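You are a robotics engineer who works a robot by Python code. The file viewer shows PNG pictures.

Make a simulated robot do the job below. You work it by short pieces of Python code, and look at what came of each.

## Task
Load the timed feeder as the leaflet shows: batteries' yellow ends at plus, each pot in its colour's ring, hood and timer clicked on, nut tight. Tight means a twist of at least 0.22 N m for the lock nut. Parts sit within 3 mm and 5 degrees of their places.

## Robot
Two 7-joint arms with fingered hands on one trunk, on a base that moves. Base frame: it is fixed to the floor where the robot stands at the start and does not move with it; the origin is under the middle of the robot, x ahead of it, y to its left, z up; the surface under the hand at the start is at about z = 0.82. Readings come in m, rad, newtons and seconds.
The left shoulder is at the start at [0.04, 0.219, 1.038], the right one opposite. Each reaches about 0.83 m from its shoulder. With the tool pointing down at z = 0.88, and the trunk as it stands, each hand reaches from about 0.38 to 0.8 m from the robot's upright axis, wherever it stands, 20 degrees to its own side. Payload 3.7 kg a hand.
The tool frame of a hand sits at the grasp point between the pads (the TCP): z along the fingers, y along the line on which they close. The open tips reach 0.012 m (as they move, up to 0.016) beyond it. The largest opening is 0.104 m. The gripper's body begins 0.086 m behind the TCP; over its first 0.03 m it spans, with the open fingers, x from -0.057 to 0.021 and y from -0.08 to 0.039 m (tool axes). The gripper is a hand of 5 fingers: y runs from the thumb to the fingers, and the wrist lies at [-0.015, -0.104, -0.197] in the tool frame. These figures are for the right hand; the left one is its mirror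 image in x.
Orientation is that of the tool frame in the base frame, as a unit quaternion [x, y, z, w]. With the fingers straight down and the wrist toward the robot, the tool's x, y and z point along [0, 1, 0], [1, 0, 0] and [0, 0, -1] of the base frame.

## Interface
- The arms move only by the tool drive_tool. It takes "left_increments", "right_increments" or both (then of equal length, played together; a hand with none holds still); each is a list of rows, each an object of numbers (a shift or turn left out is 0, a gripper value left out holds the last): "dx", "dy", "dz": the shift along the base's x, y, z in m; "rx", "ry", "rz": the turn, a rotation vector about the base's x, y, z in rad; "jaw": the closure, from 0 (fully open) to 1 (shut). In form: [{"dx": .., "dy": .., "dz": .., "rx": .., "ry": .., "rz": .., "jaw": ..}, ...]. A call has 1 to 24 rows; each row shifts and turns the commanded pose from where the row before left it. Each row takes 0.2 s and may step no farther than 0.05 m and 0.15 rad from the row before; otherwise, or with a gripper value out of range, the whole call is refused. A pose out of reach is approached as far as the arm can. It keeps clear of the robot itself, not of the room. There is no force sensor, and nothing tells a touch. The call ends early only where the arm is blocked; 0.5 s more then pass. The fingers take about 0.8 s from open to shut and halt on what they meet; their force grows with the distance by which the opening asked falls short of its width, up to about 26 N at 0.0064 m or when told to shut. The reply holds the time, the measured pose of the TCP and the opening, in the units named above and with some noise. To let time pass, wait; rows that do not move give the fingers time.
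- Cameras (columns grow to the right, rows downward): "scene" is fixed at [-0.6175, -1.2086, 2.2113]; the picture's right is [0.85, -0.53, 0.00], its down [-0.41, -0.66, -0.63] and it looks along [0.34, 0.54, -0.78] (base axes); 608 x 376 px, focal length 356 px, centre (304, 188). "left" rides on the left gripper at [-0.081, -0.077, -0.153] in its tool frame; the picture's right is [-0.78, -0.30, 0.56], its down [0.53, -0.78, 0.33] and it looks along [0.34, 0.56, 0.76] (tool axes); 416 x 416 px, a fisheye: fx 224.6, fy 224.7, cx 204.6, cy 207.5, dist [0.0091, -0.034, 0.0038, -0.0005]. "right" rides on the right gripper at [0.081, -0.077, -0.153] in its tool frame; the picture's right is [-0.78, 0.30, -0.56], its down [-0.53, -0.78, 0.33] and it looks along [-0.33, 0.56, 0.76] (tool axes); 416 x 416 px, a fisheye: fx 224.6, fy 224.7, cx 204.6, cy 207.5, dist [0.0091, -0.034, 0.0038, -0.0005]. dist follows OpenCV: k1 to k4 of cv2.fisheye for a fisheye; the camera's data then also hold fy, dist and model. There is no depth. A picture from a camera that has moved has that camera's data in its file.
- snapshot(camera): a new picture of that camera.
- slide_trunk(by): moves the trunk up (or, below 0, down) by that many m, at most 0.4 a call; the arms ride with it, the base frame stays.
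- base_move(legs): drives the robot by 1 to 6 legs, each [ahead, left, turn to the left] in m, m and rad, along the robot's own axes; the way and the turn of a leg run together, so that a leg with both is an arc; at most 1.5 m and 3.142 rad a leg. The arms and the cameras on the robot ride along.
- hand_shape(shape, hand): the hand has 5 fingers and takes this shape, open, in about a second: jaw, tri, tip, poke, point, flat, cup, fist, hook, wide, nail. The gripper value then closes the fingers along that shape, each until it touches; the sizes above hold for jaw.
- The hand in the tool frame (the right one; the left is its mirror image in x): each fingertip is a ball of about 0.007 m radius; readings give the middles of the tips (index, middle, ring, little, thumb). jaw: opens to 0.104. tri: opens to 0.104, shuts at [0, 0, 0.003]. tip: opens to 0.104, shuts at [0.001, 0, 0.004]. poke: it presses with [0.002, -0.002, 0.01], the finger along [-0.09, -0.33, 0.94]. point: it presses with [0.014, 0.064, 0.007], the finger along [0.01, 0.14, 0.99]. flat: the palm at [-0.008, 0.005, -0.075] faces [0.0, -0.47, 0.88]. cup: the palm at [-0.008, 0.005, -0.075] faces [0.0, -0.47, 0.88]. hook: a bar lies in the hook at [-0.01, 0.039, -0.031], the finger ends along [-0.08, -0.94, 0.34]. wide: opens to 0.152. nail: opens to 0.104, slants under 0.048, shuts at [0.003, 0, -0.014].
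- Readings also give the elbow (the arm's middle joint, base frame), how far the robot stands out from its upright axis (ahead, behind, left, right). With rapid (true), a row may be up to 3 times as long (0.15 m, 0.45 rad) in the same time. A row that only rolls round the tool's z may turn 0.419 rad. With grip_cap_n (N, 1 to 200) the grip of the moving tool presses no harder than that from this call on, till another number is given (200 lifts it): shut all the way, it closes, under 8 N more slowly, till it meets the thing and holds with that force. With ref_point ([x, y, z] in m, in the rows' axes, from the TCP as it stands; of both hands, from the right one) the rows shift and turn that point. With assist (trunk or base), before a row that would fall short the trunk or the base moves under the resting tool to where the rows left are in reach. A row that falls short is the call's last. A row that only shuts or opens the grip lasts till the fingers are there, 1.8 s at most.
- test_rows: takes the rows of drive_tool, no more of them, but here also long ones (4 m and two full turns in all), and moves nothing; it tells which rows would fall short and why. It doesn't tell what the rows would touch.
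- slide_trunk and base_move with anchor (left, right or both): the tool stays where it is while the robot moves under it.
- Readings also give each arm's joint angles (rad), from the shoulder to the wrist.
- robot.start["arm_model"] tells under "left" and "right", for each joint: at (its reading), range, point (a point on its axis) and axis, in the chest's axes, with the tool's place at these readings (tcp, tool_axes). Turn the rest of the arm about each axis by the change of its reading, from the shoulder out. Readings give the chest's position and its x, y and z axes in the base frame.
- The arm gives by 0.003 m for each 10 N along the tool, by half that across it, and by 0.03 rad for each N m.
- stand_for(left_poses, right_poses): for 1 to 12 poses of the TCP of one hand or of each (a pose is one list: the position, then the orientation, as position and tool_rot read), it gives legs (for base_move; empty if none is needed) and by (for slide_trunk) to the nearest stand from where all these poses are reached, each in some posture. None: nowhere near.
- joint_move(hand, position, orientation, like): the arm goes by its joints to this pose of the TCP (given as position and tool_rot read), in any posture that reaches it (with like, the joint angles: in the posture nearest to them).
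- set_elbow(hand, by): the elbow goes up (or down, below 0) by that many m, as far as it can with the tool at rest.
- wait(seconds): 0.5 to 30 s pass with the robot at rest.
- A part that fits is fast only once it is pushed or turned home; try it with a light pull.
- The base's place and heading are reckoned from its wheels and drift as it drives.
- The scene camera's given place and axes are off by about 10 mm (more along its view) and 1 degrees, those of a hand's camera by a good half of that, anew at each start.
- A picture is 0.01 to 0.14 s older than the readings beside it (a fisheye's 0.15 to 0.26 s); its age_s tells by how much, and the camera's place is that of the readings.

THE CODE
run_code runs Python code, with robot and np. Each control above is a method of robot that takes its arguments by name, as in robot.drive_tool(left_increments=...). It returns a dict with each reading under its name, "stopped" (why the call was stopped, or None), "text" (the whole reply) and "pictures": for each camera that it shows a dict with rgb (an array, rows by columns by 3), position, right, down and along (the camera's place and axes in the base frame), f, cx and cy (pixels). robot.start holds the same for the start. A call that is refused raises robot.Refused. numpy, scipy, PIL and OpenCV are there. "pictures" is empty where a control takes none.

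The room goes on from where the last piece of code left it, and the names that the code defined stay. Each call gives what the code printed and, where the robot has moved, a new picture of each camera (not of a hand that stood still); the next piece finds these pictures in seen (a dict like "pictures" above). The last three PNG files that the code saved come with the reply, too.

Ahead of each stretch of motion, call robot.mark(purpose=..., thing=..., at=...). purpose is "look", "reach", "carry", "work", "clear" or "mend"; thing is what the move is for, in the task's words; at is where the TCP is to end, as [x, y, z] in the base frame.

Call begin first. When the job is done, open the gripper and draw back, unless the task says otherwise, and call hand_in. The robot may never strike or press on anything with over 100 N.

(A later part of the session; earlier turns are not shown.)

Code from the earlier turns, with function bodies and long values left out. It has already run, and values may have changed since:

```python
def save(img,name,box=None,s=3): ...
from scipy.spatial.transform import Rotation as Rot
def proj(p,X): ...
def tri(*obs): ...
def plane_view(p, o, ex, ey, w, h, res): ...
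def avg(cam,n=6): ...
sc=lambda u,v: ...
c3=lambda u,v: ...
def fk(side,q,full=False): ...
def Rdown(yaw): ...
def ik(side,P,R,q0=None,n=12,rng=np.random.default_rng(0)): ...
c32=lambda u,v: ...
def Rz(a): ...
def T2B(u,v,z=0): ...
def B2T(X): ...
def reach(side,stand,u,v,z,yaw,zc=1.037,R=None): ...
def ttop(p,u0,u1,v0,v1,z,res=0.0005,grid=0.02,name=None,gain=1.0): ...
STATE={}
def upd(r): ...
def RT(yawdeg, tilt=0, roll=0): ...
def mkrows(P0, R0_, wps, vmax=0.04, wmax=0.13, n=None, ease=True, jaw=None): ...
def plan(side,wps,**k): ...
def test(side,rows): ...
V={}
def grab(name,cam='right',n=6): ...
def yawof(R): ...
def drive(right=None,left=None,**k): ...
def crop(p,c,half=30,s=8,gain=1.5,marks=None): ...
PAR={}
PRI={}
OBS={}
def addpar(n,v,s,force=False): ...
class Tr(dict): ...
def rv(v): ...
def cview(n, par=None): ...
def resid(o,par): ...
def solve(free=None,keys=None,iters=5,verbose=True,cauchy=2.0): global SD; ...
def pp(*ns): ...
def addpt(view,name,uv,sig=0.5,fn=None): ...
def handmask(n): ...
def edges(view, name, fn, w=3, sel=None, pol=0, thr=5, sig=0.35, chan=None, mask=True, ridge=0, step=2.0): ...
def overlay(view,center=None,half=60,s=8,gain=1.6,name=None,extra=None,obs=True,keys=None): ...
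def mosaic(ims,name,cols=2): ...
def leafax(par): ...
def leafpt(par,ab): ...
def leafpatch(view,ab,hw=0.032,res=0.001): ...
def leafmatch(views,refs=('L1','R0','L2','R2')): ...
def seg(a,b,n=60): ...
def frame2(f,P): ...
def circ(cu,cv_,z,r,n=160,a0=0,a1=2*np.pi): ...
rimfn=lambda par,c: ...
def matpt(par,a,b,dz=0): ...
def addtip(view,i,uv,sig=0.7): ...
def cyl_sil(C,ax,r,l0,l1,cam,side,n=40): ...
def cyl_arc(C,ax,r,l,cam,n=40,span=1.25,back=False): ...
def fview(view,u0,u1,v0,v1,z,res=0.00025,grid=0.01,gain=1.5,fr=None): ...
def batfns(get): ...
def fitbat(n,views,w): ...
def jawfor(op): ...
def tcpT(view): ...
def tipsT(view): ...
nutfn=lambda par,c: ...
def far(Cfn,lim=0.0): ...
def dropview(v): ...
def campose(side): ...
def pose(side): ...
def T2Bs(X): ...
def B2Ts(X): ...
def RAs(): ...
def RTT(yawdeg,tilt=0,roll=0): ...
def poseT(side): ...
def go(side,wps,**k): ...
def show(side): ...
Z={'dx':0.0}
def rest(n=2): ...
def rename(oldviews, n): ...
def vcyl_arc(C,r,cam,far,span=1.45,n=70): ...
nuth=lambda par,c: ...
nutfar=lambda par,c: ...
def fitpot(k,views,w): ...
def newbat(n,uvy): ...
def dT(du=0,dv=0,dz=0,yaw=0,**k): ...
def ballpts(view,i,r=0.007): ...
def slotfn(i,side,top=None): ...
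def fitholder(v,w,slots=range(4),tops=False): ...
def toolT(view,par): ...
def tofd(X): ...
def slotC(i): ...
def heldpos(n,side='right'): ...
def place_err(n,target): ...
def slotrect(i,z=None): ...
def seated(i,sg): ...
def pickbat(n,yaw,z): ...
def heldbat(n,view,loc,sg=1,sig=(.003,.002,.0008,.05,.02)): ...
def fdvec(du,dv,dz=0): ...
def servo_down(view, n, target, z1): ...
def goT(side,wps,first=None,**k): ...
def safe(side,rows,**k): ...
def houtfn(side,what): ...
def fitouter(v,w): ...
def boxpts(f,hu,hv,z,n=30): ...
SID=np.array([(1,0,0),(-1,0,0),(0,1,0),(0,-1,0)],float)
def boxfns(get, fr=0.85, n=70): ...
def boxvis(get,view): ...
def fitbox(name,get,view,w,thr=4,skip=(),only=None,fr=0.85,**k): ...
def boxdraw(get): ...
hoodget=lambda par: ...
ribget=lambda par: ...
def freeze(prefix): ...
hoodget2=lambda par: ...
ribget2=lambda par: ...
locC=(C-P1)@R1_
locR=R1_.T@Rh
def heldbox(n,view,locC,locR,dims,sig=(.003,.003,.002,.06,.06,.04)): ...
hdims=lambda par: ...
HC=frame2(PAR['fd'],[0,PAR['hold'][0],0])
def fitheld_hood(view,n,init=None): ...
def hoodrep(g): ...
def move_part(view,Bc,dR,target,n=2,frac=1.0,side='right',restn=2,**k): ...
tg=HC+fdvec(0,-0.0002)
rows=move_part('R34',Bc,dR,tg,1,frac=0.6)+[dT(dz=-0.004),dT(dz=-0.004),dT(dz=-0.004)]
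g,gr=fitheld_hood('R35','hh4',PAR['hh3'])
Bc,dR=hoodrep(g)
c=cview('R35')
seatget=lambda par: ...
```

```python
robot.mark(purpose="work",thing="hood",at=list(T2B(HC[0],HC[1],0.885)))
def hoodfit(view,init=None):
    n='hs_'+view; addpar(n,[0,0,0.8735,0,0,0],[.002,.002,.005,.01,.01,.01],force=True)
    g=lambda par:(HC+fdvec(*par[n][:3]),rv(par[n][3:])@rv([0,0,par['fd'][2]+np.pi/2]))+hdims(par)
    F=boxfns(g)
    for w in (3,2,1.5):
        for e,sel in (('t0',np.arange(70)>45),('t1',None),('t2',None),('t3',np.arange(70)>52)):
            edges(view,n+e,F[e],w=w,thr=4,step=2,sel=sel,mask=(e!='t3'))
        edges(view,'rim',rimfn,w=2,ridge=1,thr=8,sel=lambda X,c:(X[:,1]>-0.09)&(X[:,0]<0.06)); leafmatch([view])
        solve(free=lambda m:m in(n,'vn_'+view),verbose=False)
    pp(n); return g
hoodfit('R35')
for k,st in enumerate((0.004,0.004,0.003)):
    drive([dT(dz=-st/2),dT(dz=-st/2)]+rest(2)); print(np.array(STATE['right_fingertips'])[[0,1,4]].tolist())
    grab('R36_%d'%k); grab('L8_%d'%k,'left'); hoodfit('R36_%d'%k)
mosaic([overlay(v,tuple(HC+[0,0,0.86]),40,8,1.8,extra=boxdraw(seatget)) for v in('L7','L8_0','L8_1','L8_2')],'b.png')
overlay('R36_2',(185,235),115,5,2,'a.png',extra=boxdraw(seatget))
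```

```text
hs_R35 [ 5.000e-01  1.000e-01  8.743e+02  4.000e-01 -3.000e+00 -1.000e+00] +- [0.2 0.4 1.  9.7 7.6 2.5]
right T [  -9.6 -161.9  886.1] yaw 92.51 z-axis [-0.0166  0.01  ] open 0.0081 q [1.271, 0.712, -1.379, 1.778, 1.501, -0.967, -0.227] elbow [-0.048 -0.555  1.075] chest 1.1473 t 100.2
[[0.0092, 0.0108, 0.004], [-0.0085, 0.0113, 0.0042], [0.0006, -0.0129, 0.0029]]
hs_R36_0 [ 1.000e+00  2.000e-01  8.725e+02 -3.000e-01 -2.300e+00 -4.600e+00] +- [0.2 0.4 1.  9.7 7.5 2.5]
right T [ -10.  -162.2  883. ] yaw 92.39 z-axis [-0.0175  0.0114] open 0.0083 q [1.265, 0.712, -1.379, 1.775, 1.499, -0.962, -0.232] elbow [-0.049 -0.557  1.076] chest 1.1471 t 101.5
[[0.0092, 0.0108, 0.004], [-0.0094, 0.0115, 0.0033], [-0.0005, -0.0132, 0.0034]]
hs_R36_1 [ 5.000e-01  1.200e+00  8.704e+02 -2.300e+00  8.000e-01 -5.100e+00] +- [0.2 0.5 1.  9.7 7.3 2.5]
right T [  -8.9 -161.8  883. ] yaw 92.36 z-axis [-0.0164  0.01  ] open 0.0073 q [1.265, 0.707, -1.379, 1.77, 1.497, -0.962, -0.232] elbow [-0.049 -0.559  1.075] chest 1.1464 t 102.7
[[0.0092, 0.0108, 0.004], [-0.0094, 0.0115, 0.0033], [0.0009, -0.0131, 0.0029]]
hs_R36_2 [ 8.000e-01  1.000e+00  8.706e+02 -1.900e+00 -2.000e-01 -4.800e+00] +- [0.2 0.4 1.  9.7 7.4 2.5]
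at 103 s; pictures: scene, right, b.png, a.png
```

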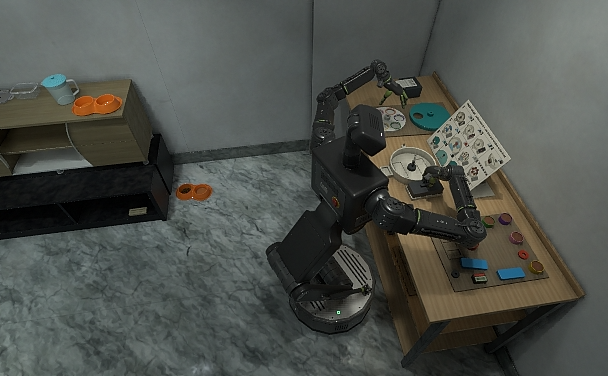

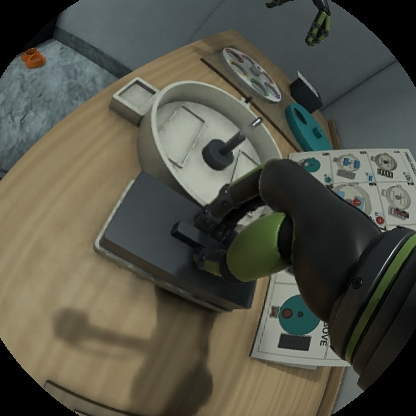

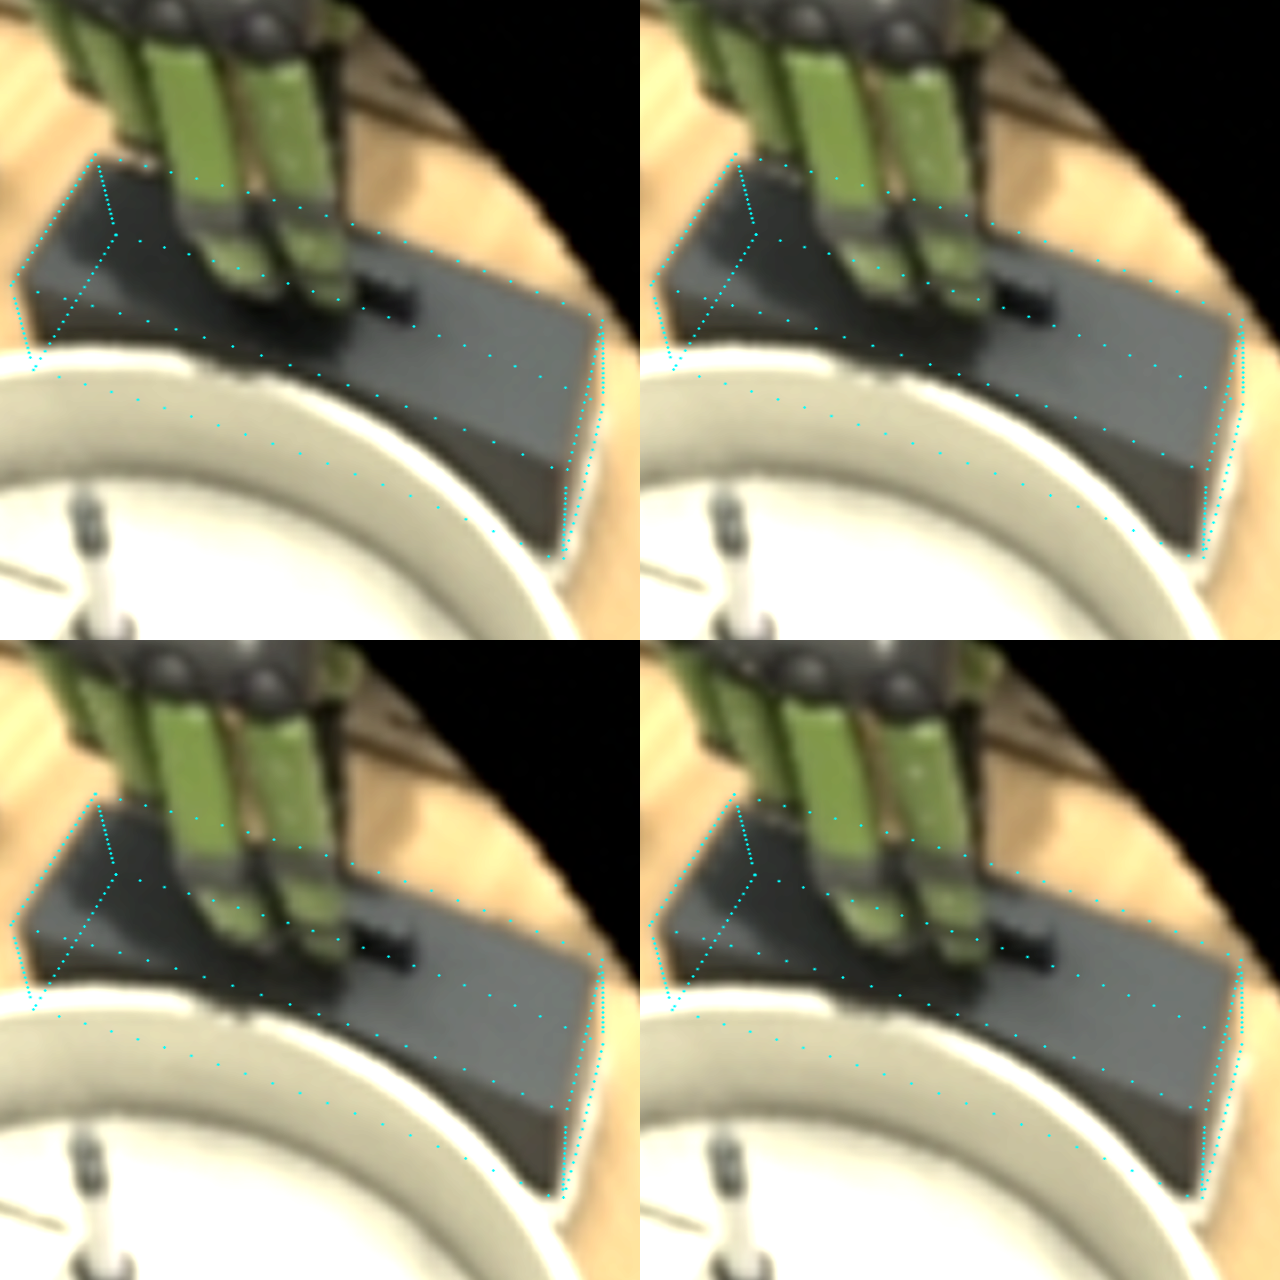

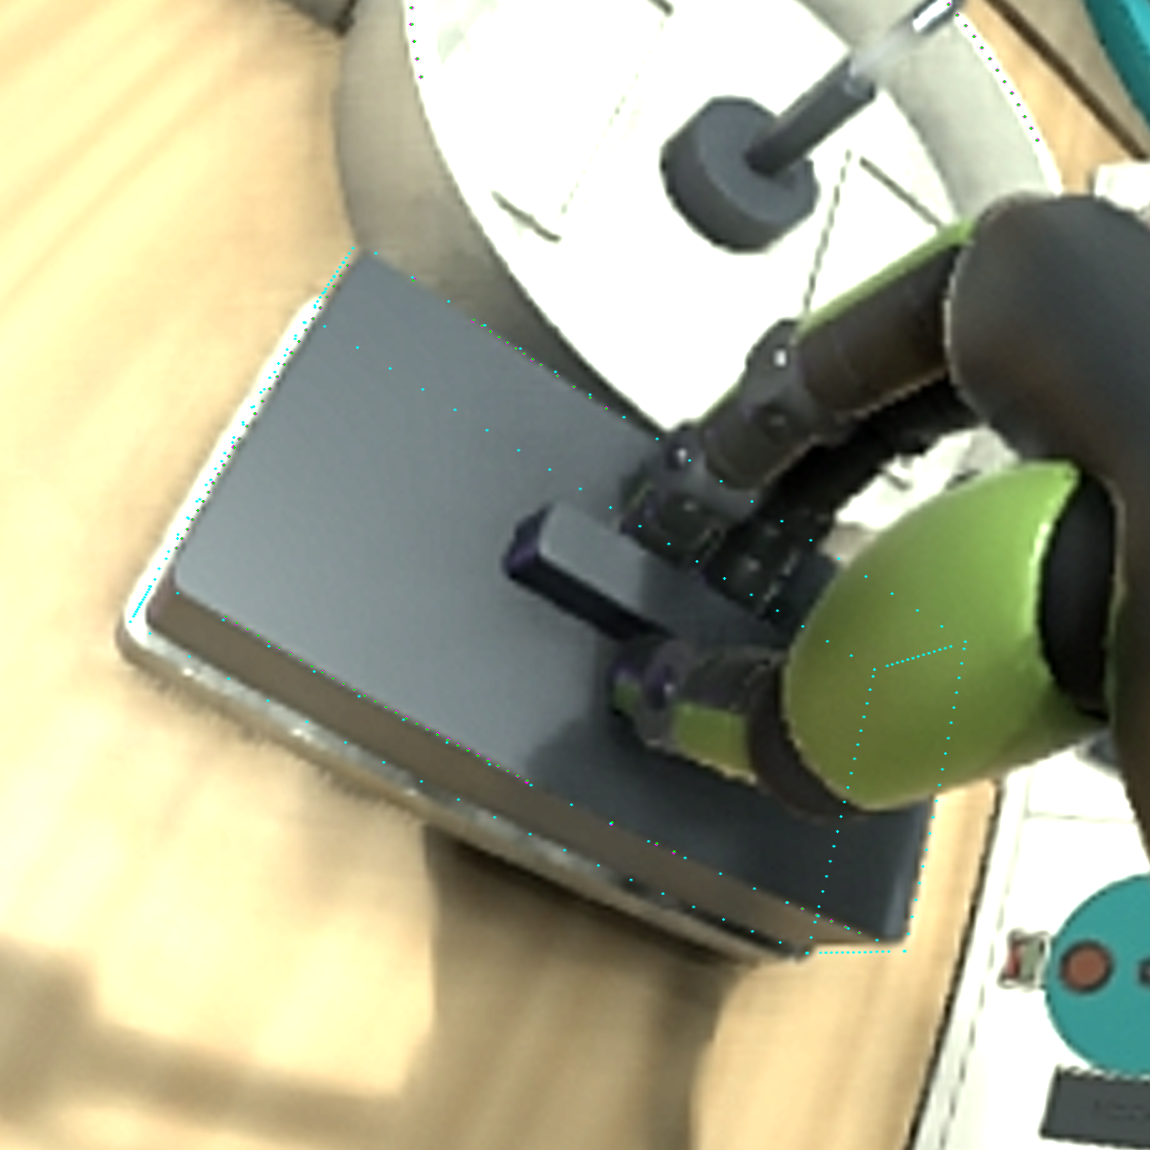

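```python
drive([dT(dz=-0.003)]+rest(2)); grab('R37'); hoodfit('R37')
drive([dT(dz=0.005),dT(dz=0.004),dT(dz=0.002),dT(dz=0.002)]+rest(2)); print(np.array(STATE['right_fingertips'])[[0,1,4]].tolist())
grab('R38'); grab('L9','left'); hoodfit('R38')
mosaic([overlay(v,tuple(HC+[0,0,0.86]),40,8,1.8,extra=boxdraw(seatget)) for v in('L8_2','L9')],'b.png')
d=np.abs(V['L9']['rgb'].astype(float)-V['L8_2']['rgb']).mean(2); save(np.clip(d*8,0,255).astype(np.uint8),'a.png',(300,0,416,130),7)
```

```text
right T [ -10.2 -160.7  882.9] yaw 92.35 z-axis [-0.0136  0.0134] open 0.0075 q [1.264, 0.71, -1.379, 1.773, 1.494, -0.96, -0.23] elbow [-0.047 -0.557  1.074] chest 1.1465 t 103.4
hs_R37 [ 1.000e-01  1.600e+00  8.704e+02 -2.500e+00 -4.000e-01 -5.600e+00] +- [0.2 0.4 1.  9.7 7.3 2.5]
right T [ -11.  -161.3  887.6] yaw 92.42 z-axis [-0.0172  0.0093] open 0.0067 q [1.271, 0.712, -1.372, 1.782, 1.499, -0.974, -0.222] elbow [-0.048 -0.555  1.077] chest 1.1471 t 104.7
[[0.0093, 0.011, 0.0049], [-0.0098, 0.0123, 0.0054], [-0.0004, -0.0133, 0.0037]]
hs_R38 [ 2.000e-01  1.300e+00  8.708e+02 -1.900e+00 -3.600e+00 -5.000e+00] +- [0.2 0.4 1.  9.7 7.8 2.6]
at 105 s; pictures: scene, right, b.png, a.png
```

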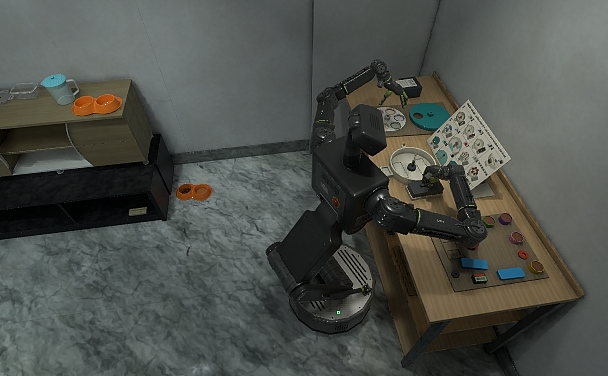

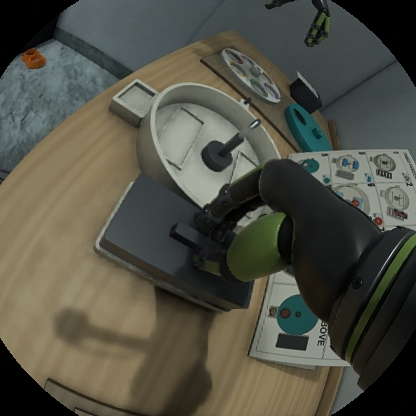

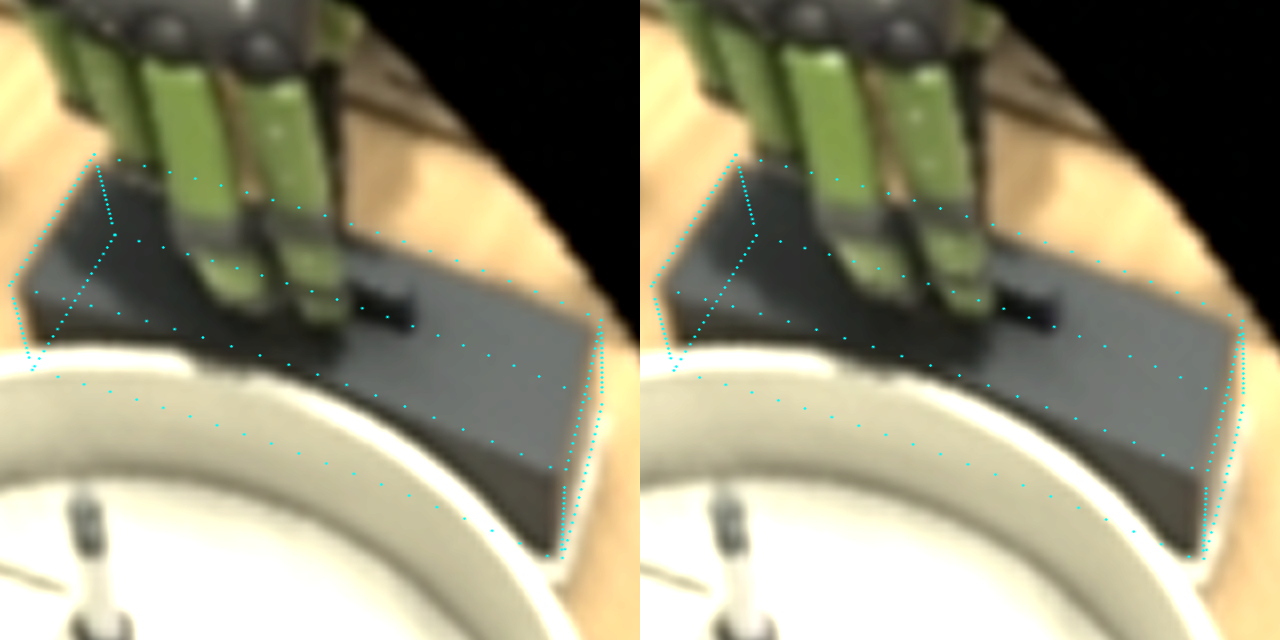

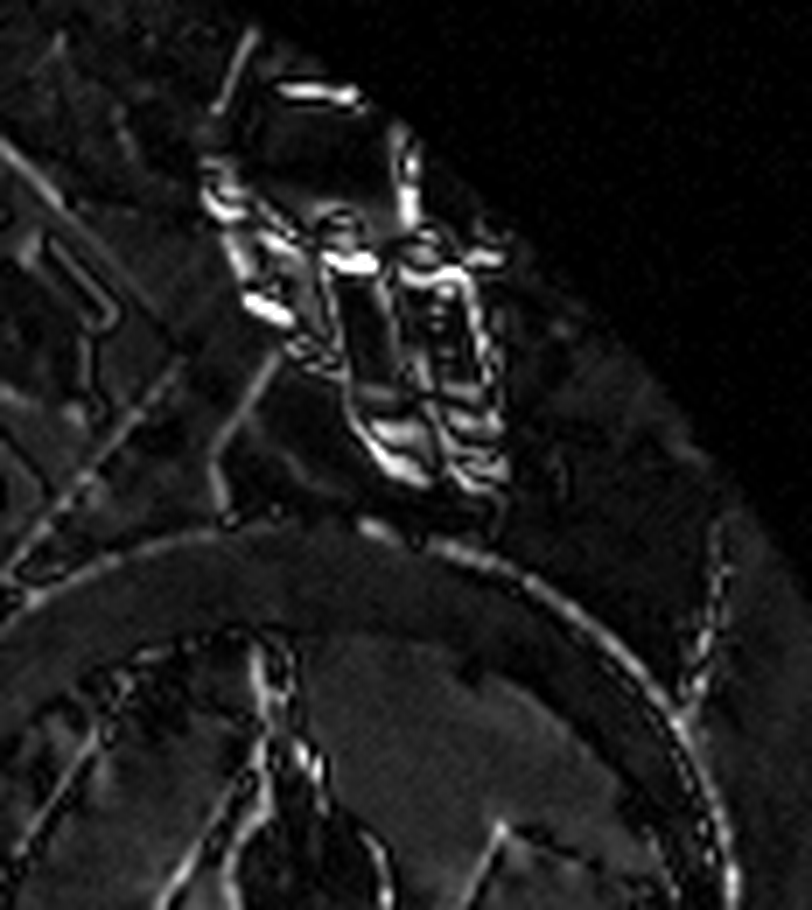

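```python
drive([dT(dz=-0.004,jaw=jawfor(0.014)),dict(Z),{'jaw':jawfor(0.005)}]+rest(1),grip_cap_n=8); print(np.array(STATE['right_fingertips'])[[0,1,4]].tolist())
grab('R39'); hoodfit('R39'); grab('L10','left')
drive([dT(dz=0.002),dT(dz=0.0025)]+rest(1)); print(np.array(STATE['right_fingertips'])[[0,1,4]].tolist())
grab('R40'); hoodfit('R40'); grab('L11','left')
mosaic([overlay(v,(200,250),55,6,3) for v in('R39','R40')],'a.png')
d=np.abs(V['L11']['rgb'].astype(float)-V['L10']['rgb']).mean(2); save(np.clip(d*8,0,255).astype(np.uint8),'b.png',(300,0,416,130),5)
```

```text
right T [  -9.3 -162.3  883.6] yaw 92.46 z-axis [-0.018   0.0092] open 0.0096 q [1.264, 0.712, -1.374, 1.777, 1.496, -0.967, -0.229] elbow [-0.049 -0.556  1.074] chest 1.1471 t 106.6
[[0.0088, 0.0113, 0.0042], [-0.0091, 0.0121, 0.0038], [0.0005, -0.012, 0.0035]]
hs_R39 [ 6.000e-01  9.000e-01  8.709e+02 -1.600e+00 -1.800e+00 -3.300e+00] +- [0.2 0.4 1.  9.7 7.3 2.6]
right T [  -7.8 -162.   884.7] yaw 92.32 z-axis [-0.0171  0.0075] open 0.0089 q [1.265, 0.714, -1.372, 1.784, 1.496, -0.972, -0.223] elbow [-0.051 -0.557  1.078] chest 1.1469 t 107.3
[[0.0088, 0.0113, 0.0042], [-0.0093, 0.0116, 0.0043], [-0.001, -0.0115, 0.0027]]
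hs_R40 [ 9.000e-01  1.100e+00  8.709e+02 -2.000e+00  2.000e-01 -2.900e+00] +- [0.2 0.4 1.  9.7 7.4 2.6]
at 107 s; pictures: scene, a.png, b.png
```

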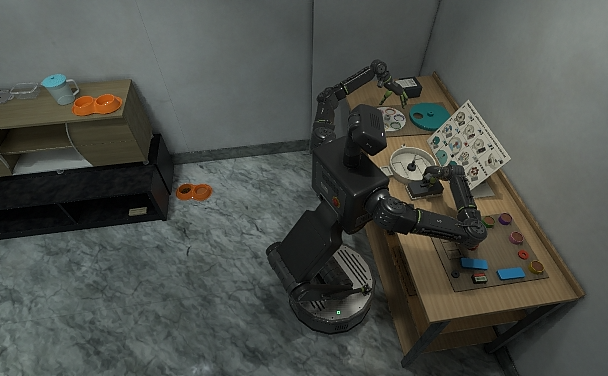

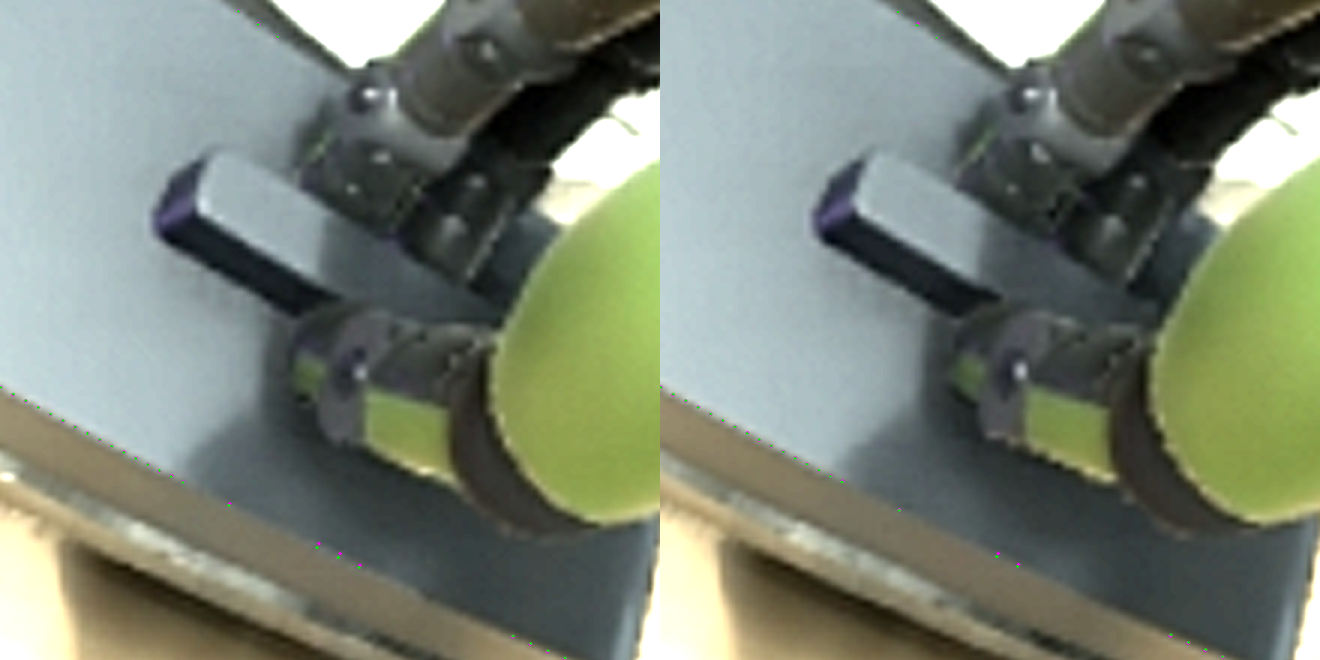

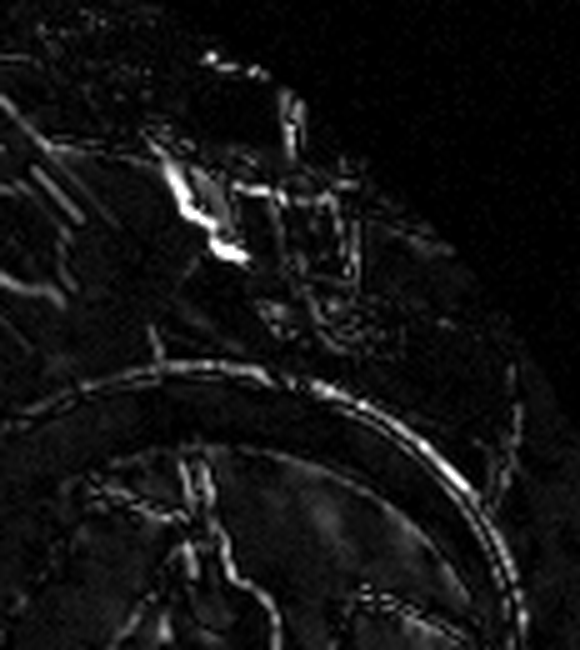

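```python
addpar('tim',[0.040,-0.632,0.0],[.02,.02,.2]); addpar('tdim',[0.0235,0.0165,0.858,0.831],[.005,.005,.01,.002])
timget=lambda par:(np.array([par['tim'][0],par['tim'][1],par['tdim'][2]]),rv([0,0,par['tim'][2]]),par['tdim'][0],par['tdim'][1],par['tdim'][2]-par['tdim'][3])
mosaic([overlay(v,(0.04,-0.632,0.85),36,6,3.0,extra=boxdraw(timget),obs=False) for v in ('R2','R3b','R5','R13','R28','R32')],'a.png',3)
addpar('sock',[-0.143,0.0,0.0175,0.025,0.853,0.843],[.01,.002,.005,.005,.01,.01])
sockget=lambda par:(frame2(par['fd'],[par['sock'][0],par['sock'][1],par['sock'][4]]),rv([0,0,par['fd'][2]]),par['sock'][2],par['sock'][3],par['sock'][4]-par['sock'][5])
mosaic([overlay(v,tuple(sockget(PAR)[0]),31,7,1.3,extra=boxdraw(sockget),obs=False) for v in ('R0','L1','R9','R23','R33','L9')],'b.png',3)
```

```text
at 107 s; pictures: a.png, b.png
```

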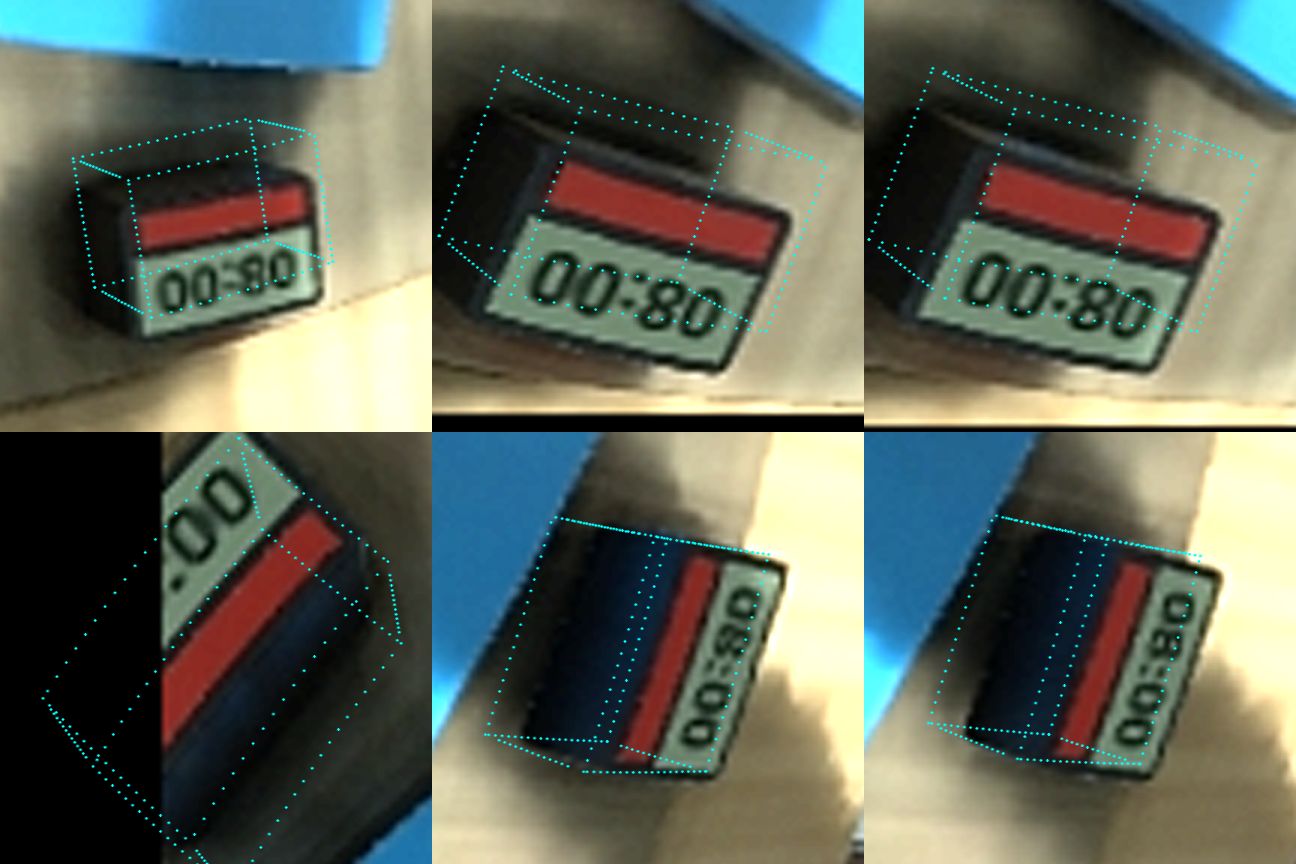

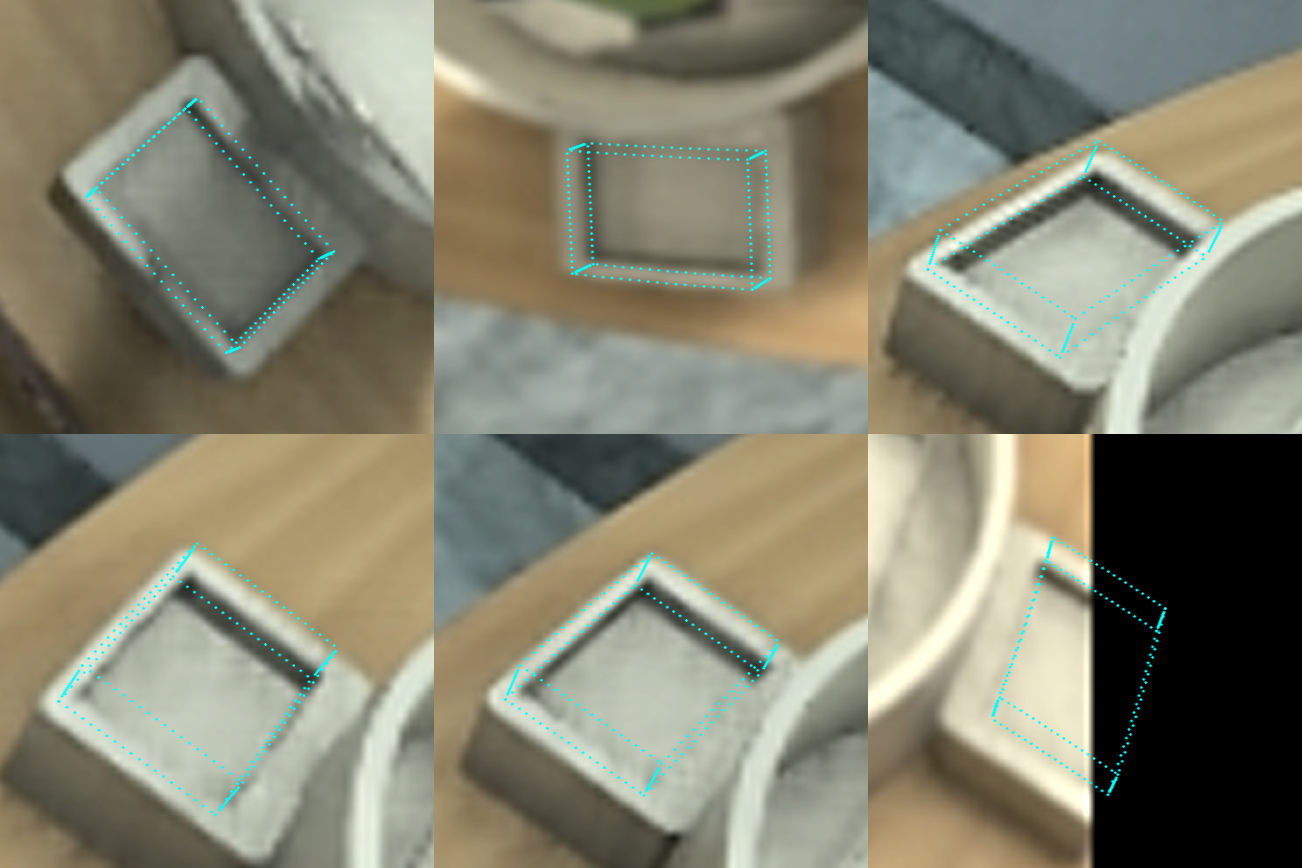

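```python
def cropuv(view,center,half,s,q):
    c=proj(cview(view),np.array(center)) if len(center)==3 else center
    return np.round(c)-half+(np.array(q,float)+.5)/s-.5
cen=(0.04,-0.632,0.85)
a={'R3b':[(787-432,219),(766-432,263),(546-432,204),(565-432,160),(722-432,368),(485-432,308)],'R28':[(692-432,556-432),(717-432,560-432),(645-432,763-432),(620-432,758-432),(782-432,574-432),(714-432,773-432)]}
pts=np.array([tri(*[(cview(v),cropuv(v,cen,36,6,a[v][i])) for v in a])[0] for i in range(6)]); print((pts*1000).round(1))
d=pts[0]-pts[3]; yw=np.arctan2(d[1],d[0]); C=(pts[0]+pts[3]+pts[4]+pts[5])/4
PAR['tim'][:]=[C[0],C[1],yw]; PAR['tdim'][:3]=[0.022,0.015,C[2]]
addpar('tdec',[0.019,0.012,0.005,0.0035,-0.013],.003)  # half length, red outer, red inner, green inner, green outer (timer's v)
def decfns(get):
    F={}
    def line(a,b):
        def f(par,c):
            C,R=get(par)[:2]; return C+seg(a(par['tdec']),b(par['tdec']),50)@R.T
        return f
    F['ro']=line(lambda d:[-.8*d[0],d[1],0],lambda d:[.8*d[0],d[1],0])
    F['go']=line(lambda d:[-.8*d[0],d[4],0],lambda d:[.8*d[0],d[4],0])
    F['gi']=line(lambda d:[-.8*d[0],d[3],0],lambda d:[.8*d[0],d[3],0])
    F['e1']=line(lambda d:[d[0],d[3]-.002,0],lambda d:[d[0],d[4]+.002,0])
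    F['e2']=line(lambda d:[-d[0],d[3]-.002,0],lambda d:[-d[0],d[4]+.002,0])
    return F
def fitdec(name,get,view,w,only=None,**k):
    for e,f in decfns(get).items():
        if only and e not in only: continue
        edges(view,name+e,f,w=w,thr=5,step=1.5,chan=[1,0,0] if e=='ro' else [0,1,0],pol={'ro':1,'go':-1,'gi':1,'e1':1,'e2':-1}[e]*DPOL,**k)
DPOL=-1
TV=['R2','R3b','R4','R5','R28','R32','R31']
for w in (2,1.5,1.5):
    for v in TV: fitdec('tim',timget,v,w)
    solve(free=lambda n:n in('tim','tdim','tdec','vn_R28','vn_R32','vn_R31'),verbose=False)
pp('tim','tdim','tdec')
mosaic([overlay(v,(0.037,-0.641,0.85),36,6,3.0,extra=boxdraw(timget)) for v in ('R2','R3b','R5','R13','R28','R32')],'a.png',3)
```

```text
[[  60.7 -627.3  857.2]
 [  60.7 -636.2  855.8]
 [  17.9 -632.6  856.2]
 [  18.7 -625.   856.2]
 [  59.7 -657.6  855.6]
 [  15.1 -652.9  856.2]]
tim [  41.1 -640.4  -75. ] +- [0.3 1.7 3.1]
tdim [ 23.5  16.5 855.9 831. ] +- [5.  5.  0.2 2. ]
tdec [ 18.5  13.7   5.    3.3 -14.6] +- [0.2 1.7 3.  1.7 1.7]
at 107 s; pictures: a.png
```

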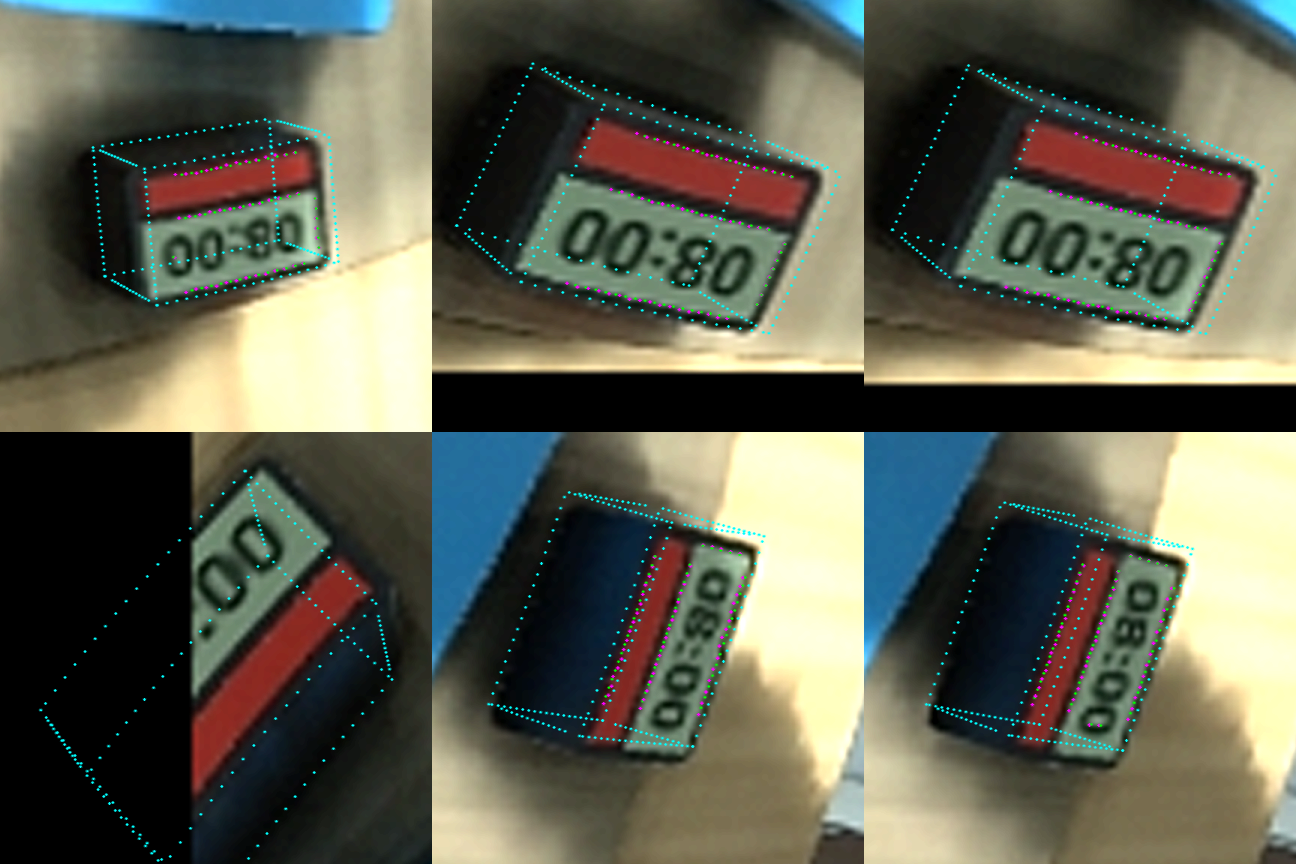

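```python
PAR['tim'][:2]=[0.0381,-0.6407]; PAR['tdec'][0]=0.0215; PRI['tdec'][0][0]=0.0215
OBS[('sym','tdec')]=dict(raw=lambda par:np.array([(par['tdec'][1]+par['tdec'][4])/0.0001]))
for w in (2,1.5,1.5):
    for v in TV:
        fitdec('tim',timget,v,w)
        if v in('R28','R32','R31'): fitbox('timb',timget,v,w,only=['t0','t3','t1'],thr=8)
    solve(free=lambda n:n in('tim','tdim','tdec','vn_R28','vn_R32','vn_R31'),verbose=False)
pp('tim','tdim','tdec')
PAR['sock'][:]=[-0.1425,0,0.017,0.0245,0.8455,0.8385]
def recessfns(get,fr=0.7):
    F={}
    for s in range(4):
        for lev in 'tb':
            def f(par,c,s=s,lev=lev):
                C,R,hu,hv,h=get(par); nn=SID[s]; mid=nn*[hu,hv,0]-[0,0,h*(lev=='b')]; t=np.array([abs(nn[1])*hu,abs(nn[0])*hv,0])*fr
                return C+seg(mid-t,mid+t,40)@R.T
            F[lev+str(s)]=f
    return F
def fitrecess(name,get,view,w,thr=6,**k):
    # walls that face the camera: top and bottom edges
    C,R,hu,hv,h=get(PAR); cam=cview(view)['position']; d=(cam-C)@R; F=recessfns(get)
    for s in range(4):
        dd=SID[s]@(d-SID[s]*[hu,hv,0])
        if dd<-0.3*d[2]:
            cen=C+R@(SID[s]*[hu,hv,0]); c=cview(view)
            uv=proj(c,F['t%d'%s](PAR,c)); t=uv[-1]-uv[0]; nrm=np.array([t[1],-t[0]]); dn=proj(c,cen-[0,0,0.003])-proj(c,cen); sg=np.sign(nrm@dn)
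            edges(view,name+'t%d'%s,F['t%d'%s],w=w,thr=thr,step=1.5,pol=-sg,**k); edges(view,name+'b%d'%s,F['b%d'%s],w=w,thr=thr,step=1.5,pol=sg,**k)
SV=['R0','R9','R10','R11','R15','R19','R23','R33','R35','L1','L2']
for w in (3,2,1.5):
    for v in SV: fitrecess('sock',sockget,v,w)
    solve(free=lambda n:n=='sock',verbose=False)
pp('sock')
mosaic([overlay(v,(0.037,-0.641,0.85),36,6,3.0,extra=boxdraw(timget)) for v in ('R2','R3b','R28')]+[overlay(v,tuple(sockget(PAR)[0]),31,7,1.3,extra=boxdraw(sockget)[:8:2]) for v in ('R0','R9','R33')],'a.png',3)
```

```text
tim [  37.8 -640.7  -80.4] +- [0.2 0.1 2.4]
tdim [ 23.9  15.8 855.7 831. ] +- [0.1 0.2 0.2 2. ]
tdec [ 22.   14.2   5.    3.8 -14.2] +- [0.1 0.1 3.  0.1 0.1]
sock [-141.3   -0.    17.    25.5  846.   838.6] +- [0.1 0.2 0.1 0.3 0.2 0.2]
at 107 s; pictures: a.png
```

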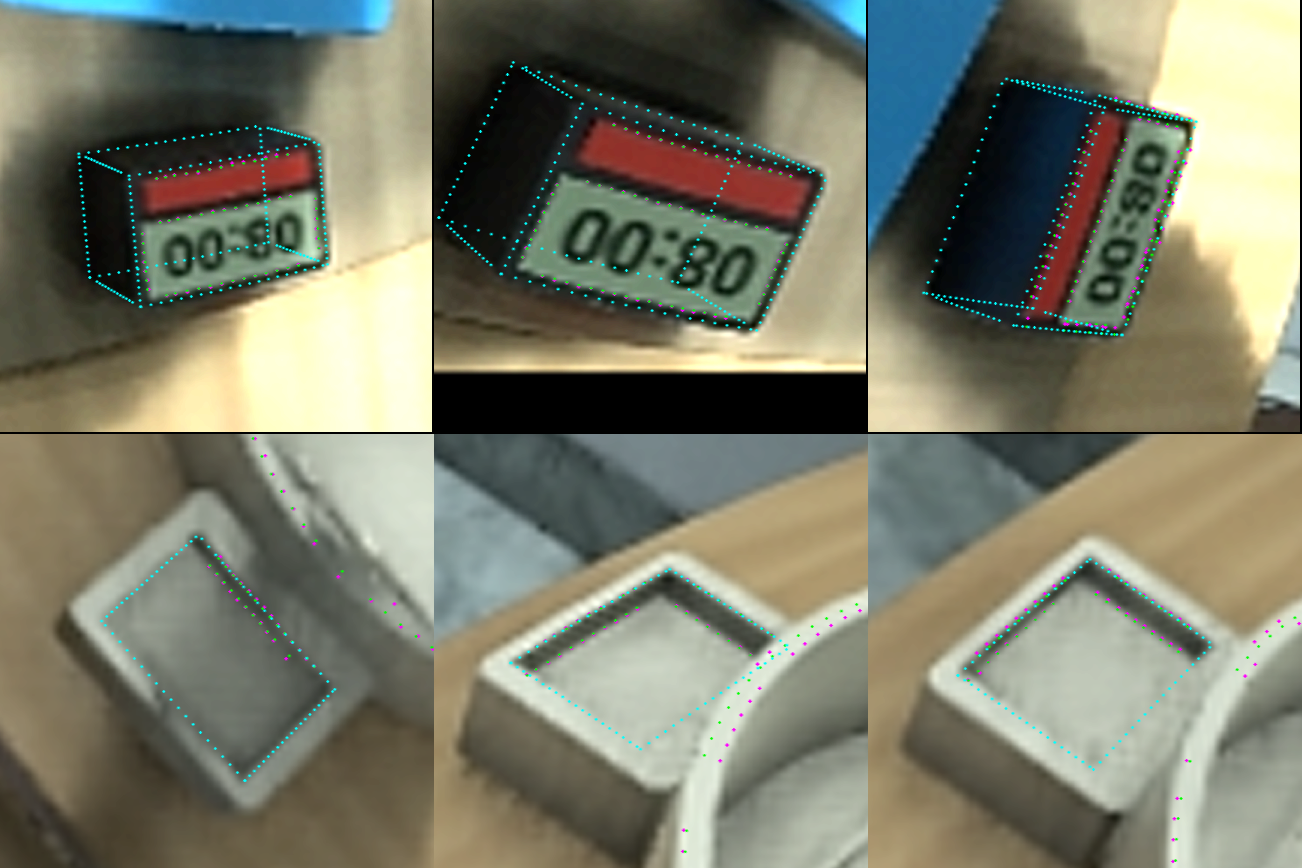

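```python
robot.mark(purpose="clear",thing="hood",at=list(T2B(HC[0],HC[1],0.91)))
drive([{'jaw':jawfor(0.03)}])
u,v,yw=PAR['tim']; yw=np.degrees(yw); P,R=poseT('right')
robot.mark(purpose="reach",thing="timer",at=list(T2B(u,v,0.8525)))
rows=goT('right',[(P[0],P[1]-0.01,0.915,90),(0.02,-0.42,0.925,40),(u,v+0.015,0.905,yw+3),(u,v,0.882,yw)],first=(0,0,0.006),jaw={4:jawfor(0.064)})
safe('right',rows+rest(2)); grab('R41')
for w in (3,2,1.5):
    fitdec('tim',timget,'R41',w); fitbox('timb',timget,'R41',min(w,2),only=['t0','t1'],thr=8); edges('R41','nuth',nuth,w=w,thr=5,step=1.5); fitpot('orange',['R41'],w)
    solve(free=lambda n:n in('tim','tdim','tdec','vn_R41'),verbose=False)
pp('tim','tdim','vn_R41')
overlay('R41',None,gain=1.9,name='a.png',extra=boxdraw(timget)+[tipsT('R41')])
```

```text
right T [  -9.9 -163.5  889.5] yaw 92.35 z-axis [-0.0165  0.0097] open 0.0312 q [1.269, 0.714, -1.37, 1.784, 1.499, -0.974, -0.223] elbow [-0.052 -0.562  1.076] chest 1.1467 t 108.6
right T [  38.5 -639.6  880.9] yaw -4.32 z-axis [ 0.0031 -0.001 ] open 0.0624 q [1.189, 1.911, -1.545, 2.108, 0.932, -0.77, 1.0] elbow [-0.306 -0.784  1.181] chest 1.1464 t 113.2
tim [  37.8 -640.7  -80.1] +- [0.  0.1 2.2]
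tdim [ 22.8  15.8 855.8 831. ] +- [0.1 0.2 0.1 2. ]
vn_R41 [ 0.6  0.8  0.7 -1.3  1.6 -0.9] +- [0.1 0.2 0.2 0.8 0.7 0.5]
at 113 s; pictures: scene, right, a.png
```

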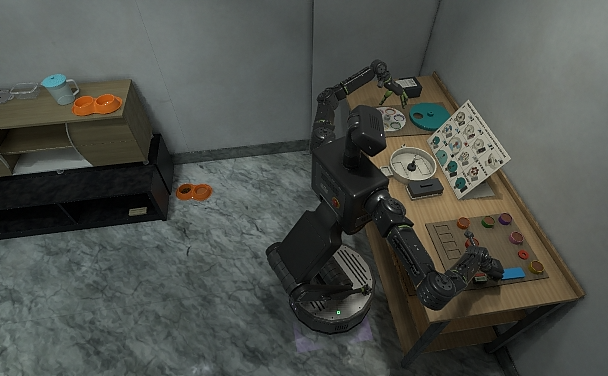

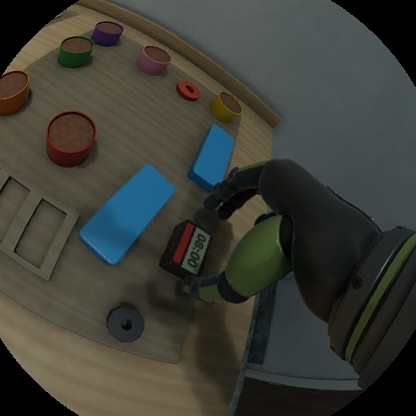

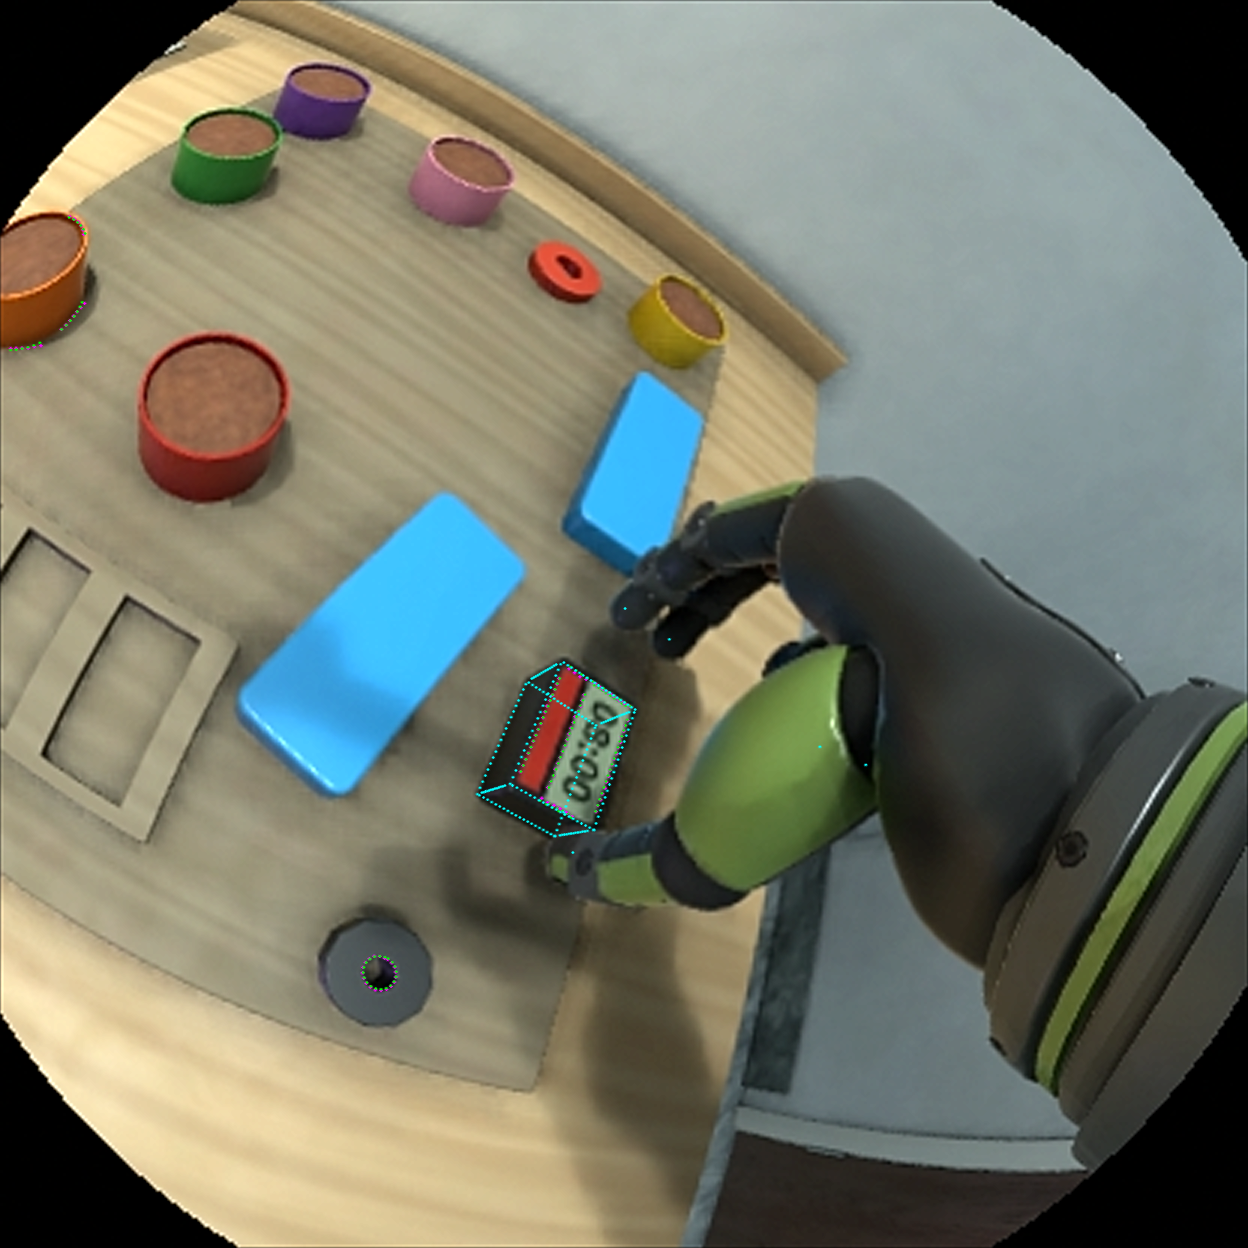

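```python
freeze(['timb']); PAR['tdim'][:2]=[0.024,0.016]
def tips3(side='right'): return (np.array(STATE[side+'_fingertips'])[[0,1,4]]*1000).round(1).tolist()
def descend(tgt,yaw,side='right',tol=0.002,vmax=0.012,jaw=None,tilt=0):
    P,R=poseT(side)
    mid=(tgt[0],tgt[1],(P[2]+tgt[2])/2,yaw,tilt)
    drive(**{side:goT(side,[mid,(*tgt,yaw,tilt)],vmax=vmax,jaw=jaw)+rest(1)})
    e=np.array(tgt)-poseT(side)[0]; print('err',(e*1000).round(1))
    return [dT(*(e*0.85))] if np.abs(e).max()>tol else []
u,v,yw=PAR['tim']; yw=np.degrees(yw)
pre=descend((u,v,0.852),yw)
drive(pre+[{'jaw':jawfor(0.041)}]+rest(2),grip_cap_n=12); print(tips3())
grab('R42')
overlay('R42',(200,240),60,7,2.6,'a.png',extra=boxdraw(timget)+[tipsT('R42')])
```

```text
right T [  38.1 -641.7  851. ] yaw -4.96 z-axis [0.0018 0.0057] open 0.0624 q [1.169, 1.878, -1.625, 2.075, 0.827, -0.702, 1.096] elbow [-0.296 -0.781  1.174] chest 1.1464 t 114.4
err [-0.3  1.   1. ]
right T [  38.  -641.6  851.3] yaw -4.95 z-axis [0.0022 0.0054] open 0.0437 q [1.169, 1.878, -1.625, 2.075, 0.826, -0.702, 1.096] elbow [-0.296 -0.781  1.174] chest 1.1464 t 115.9
[[7.8, 28.3, 3.4], [-8.4, 27.8, 3.6], [-0.8, -31.5, 3.6]]
at 116 s; pictures: scene, right, a.png
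```

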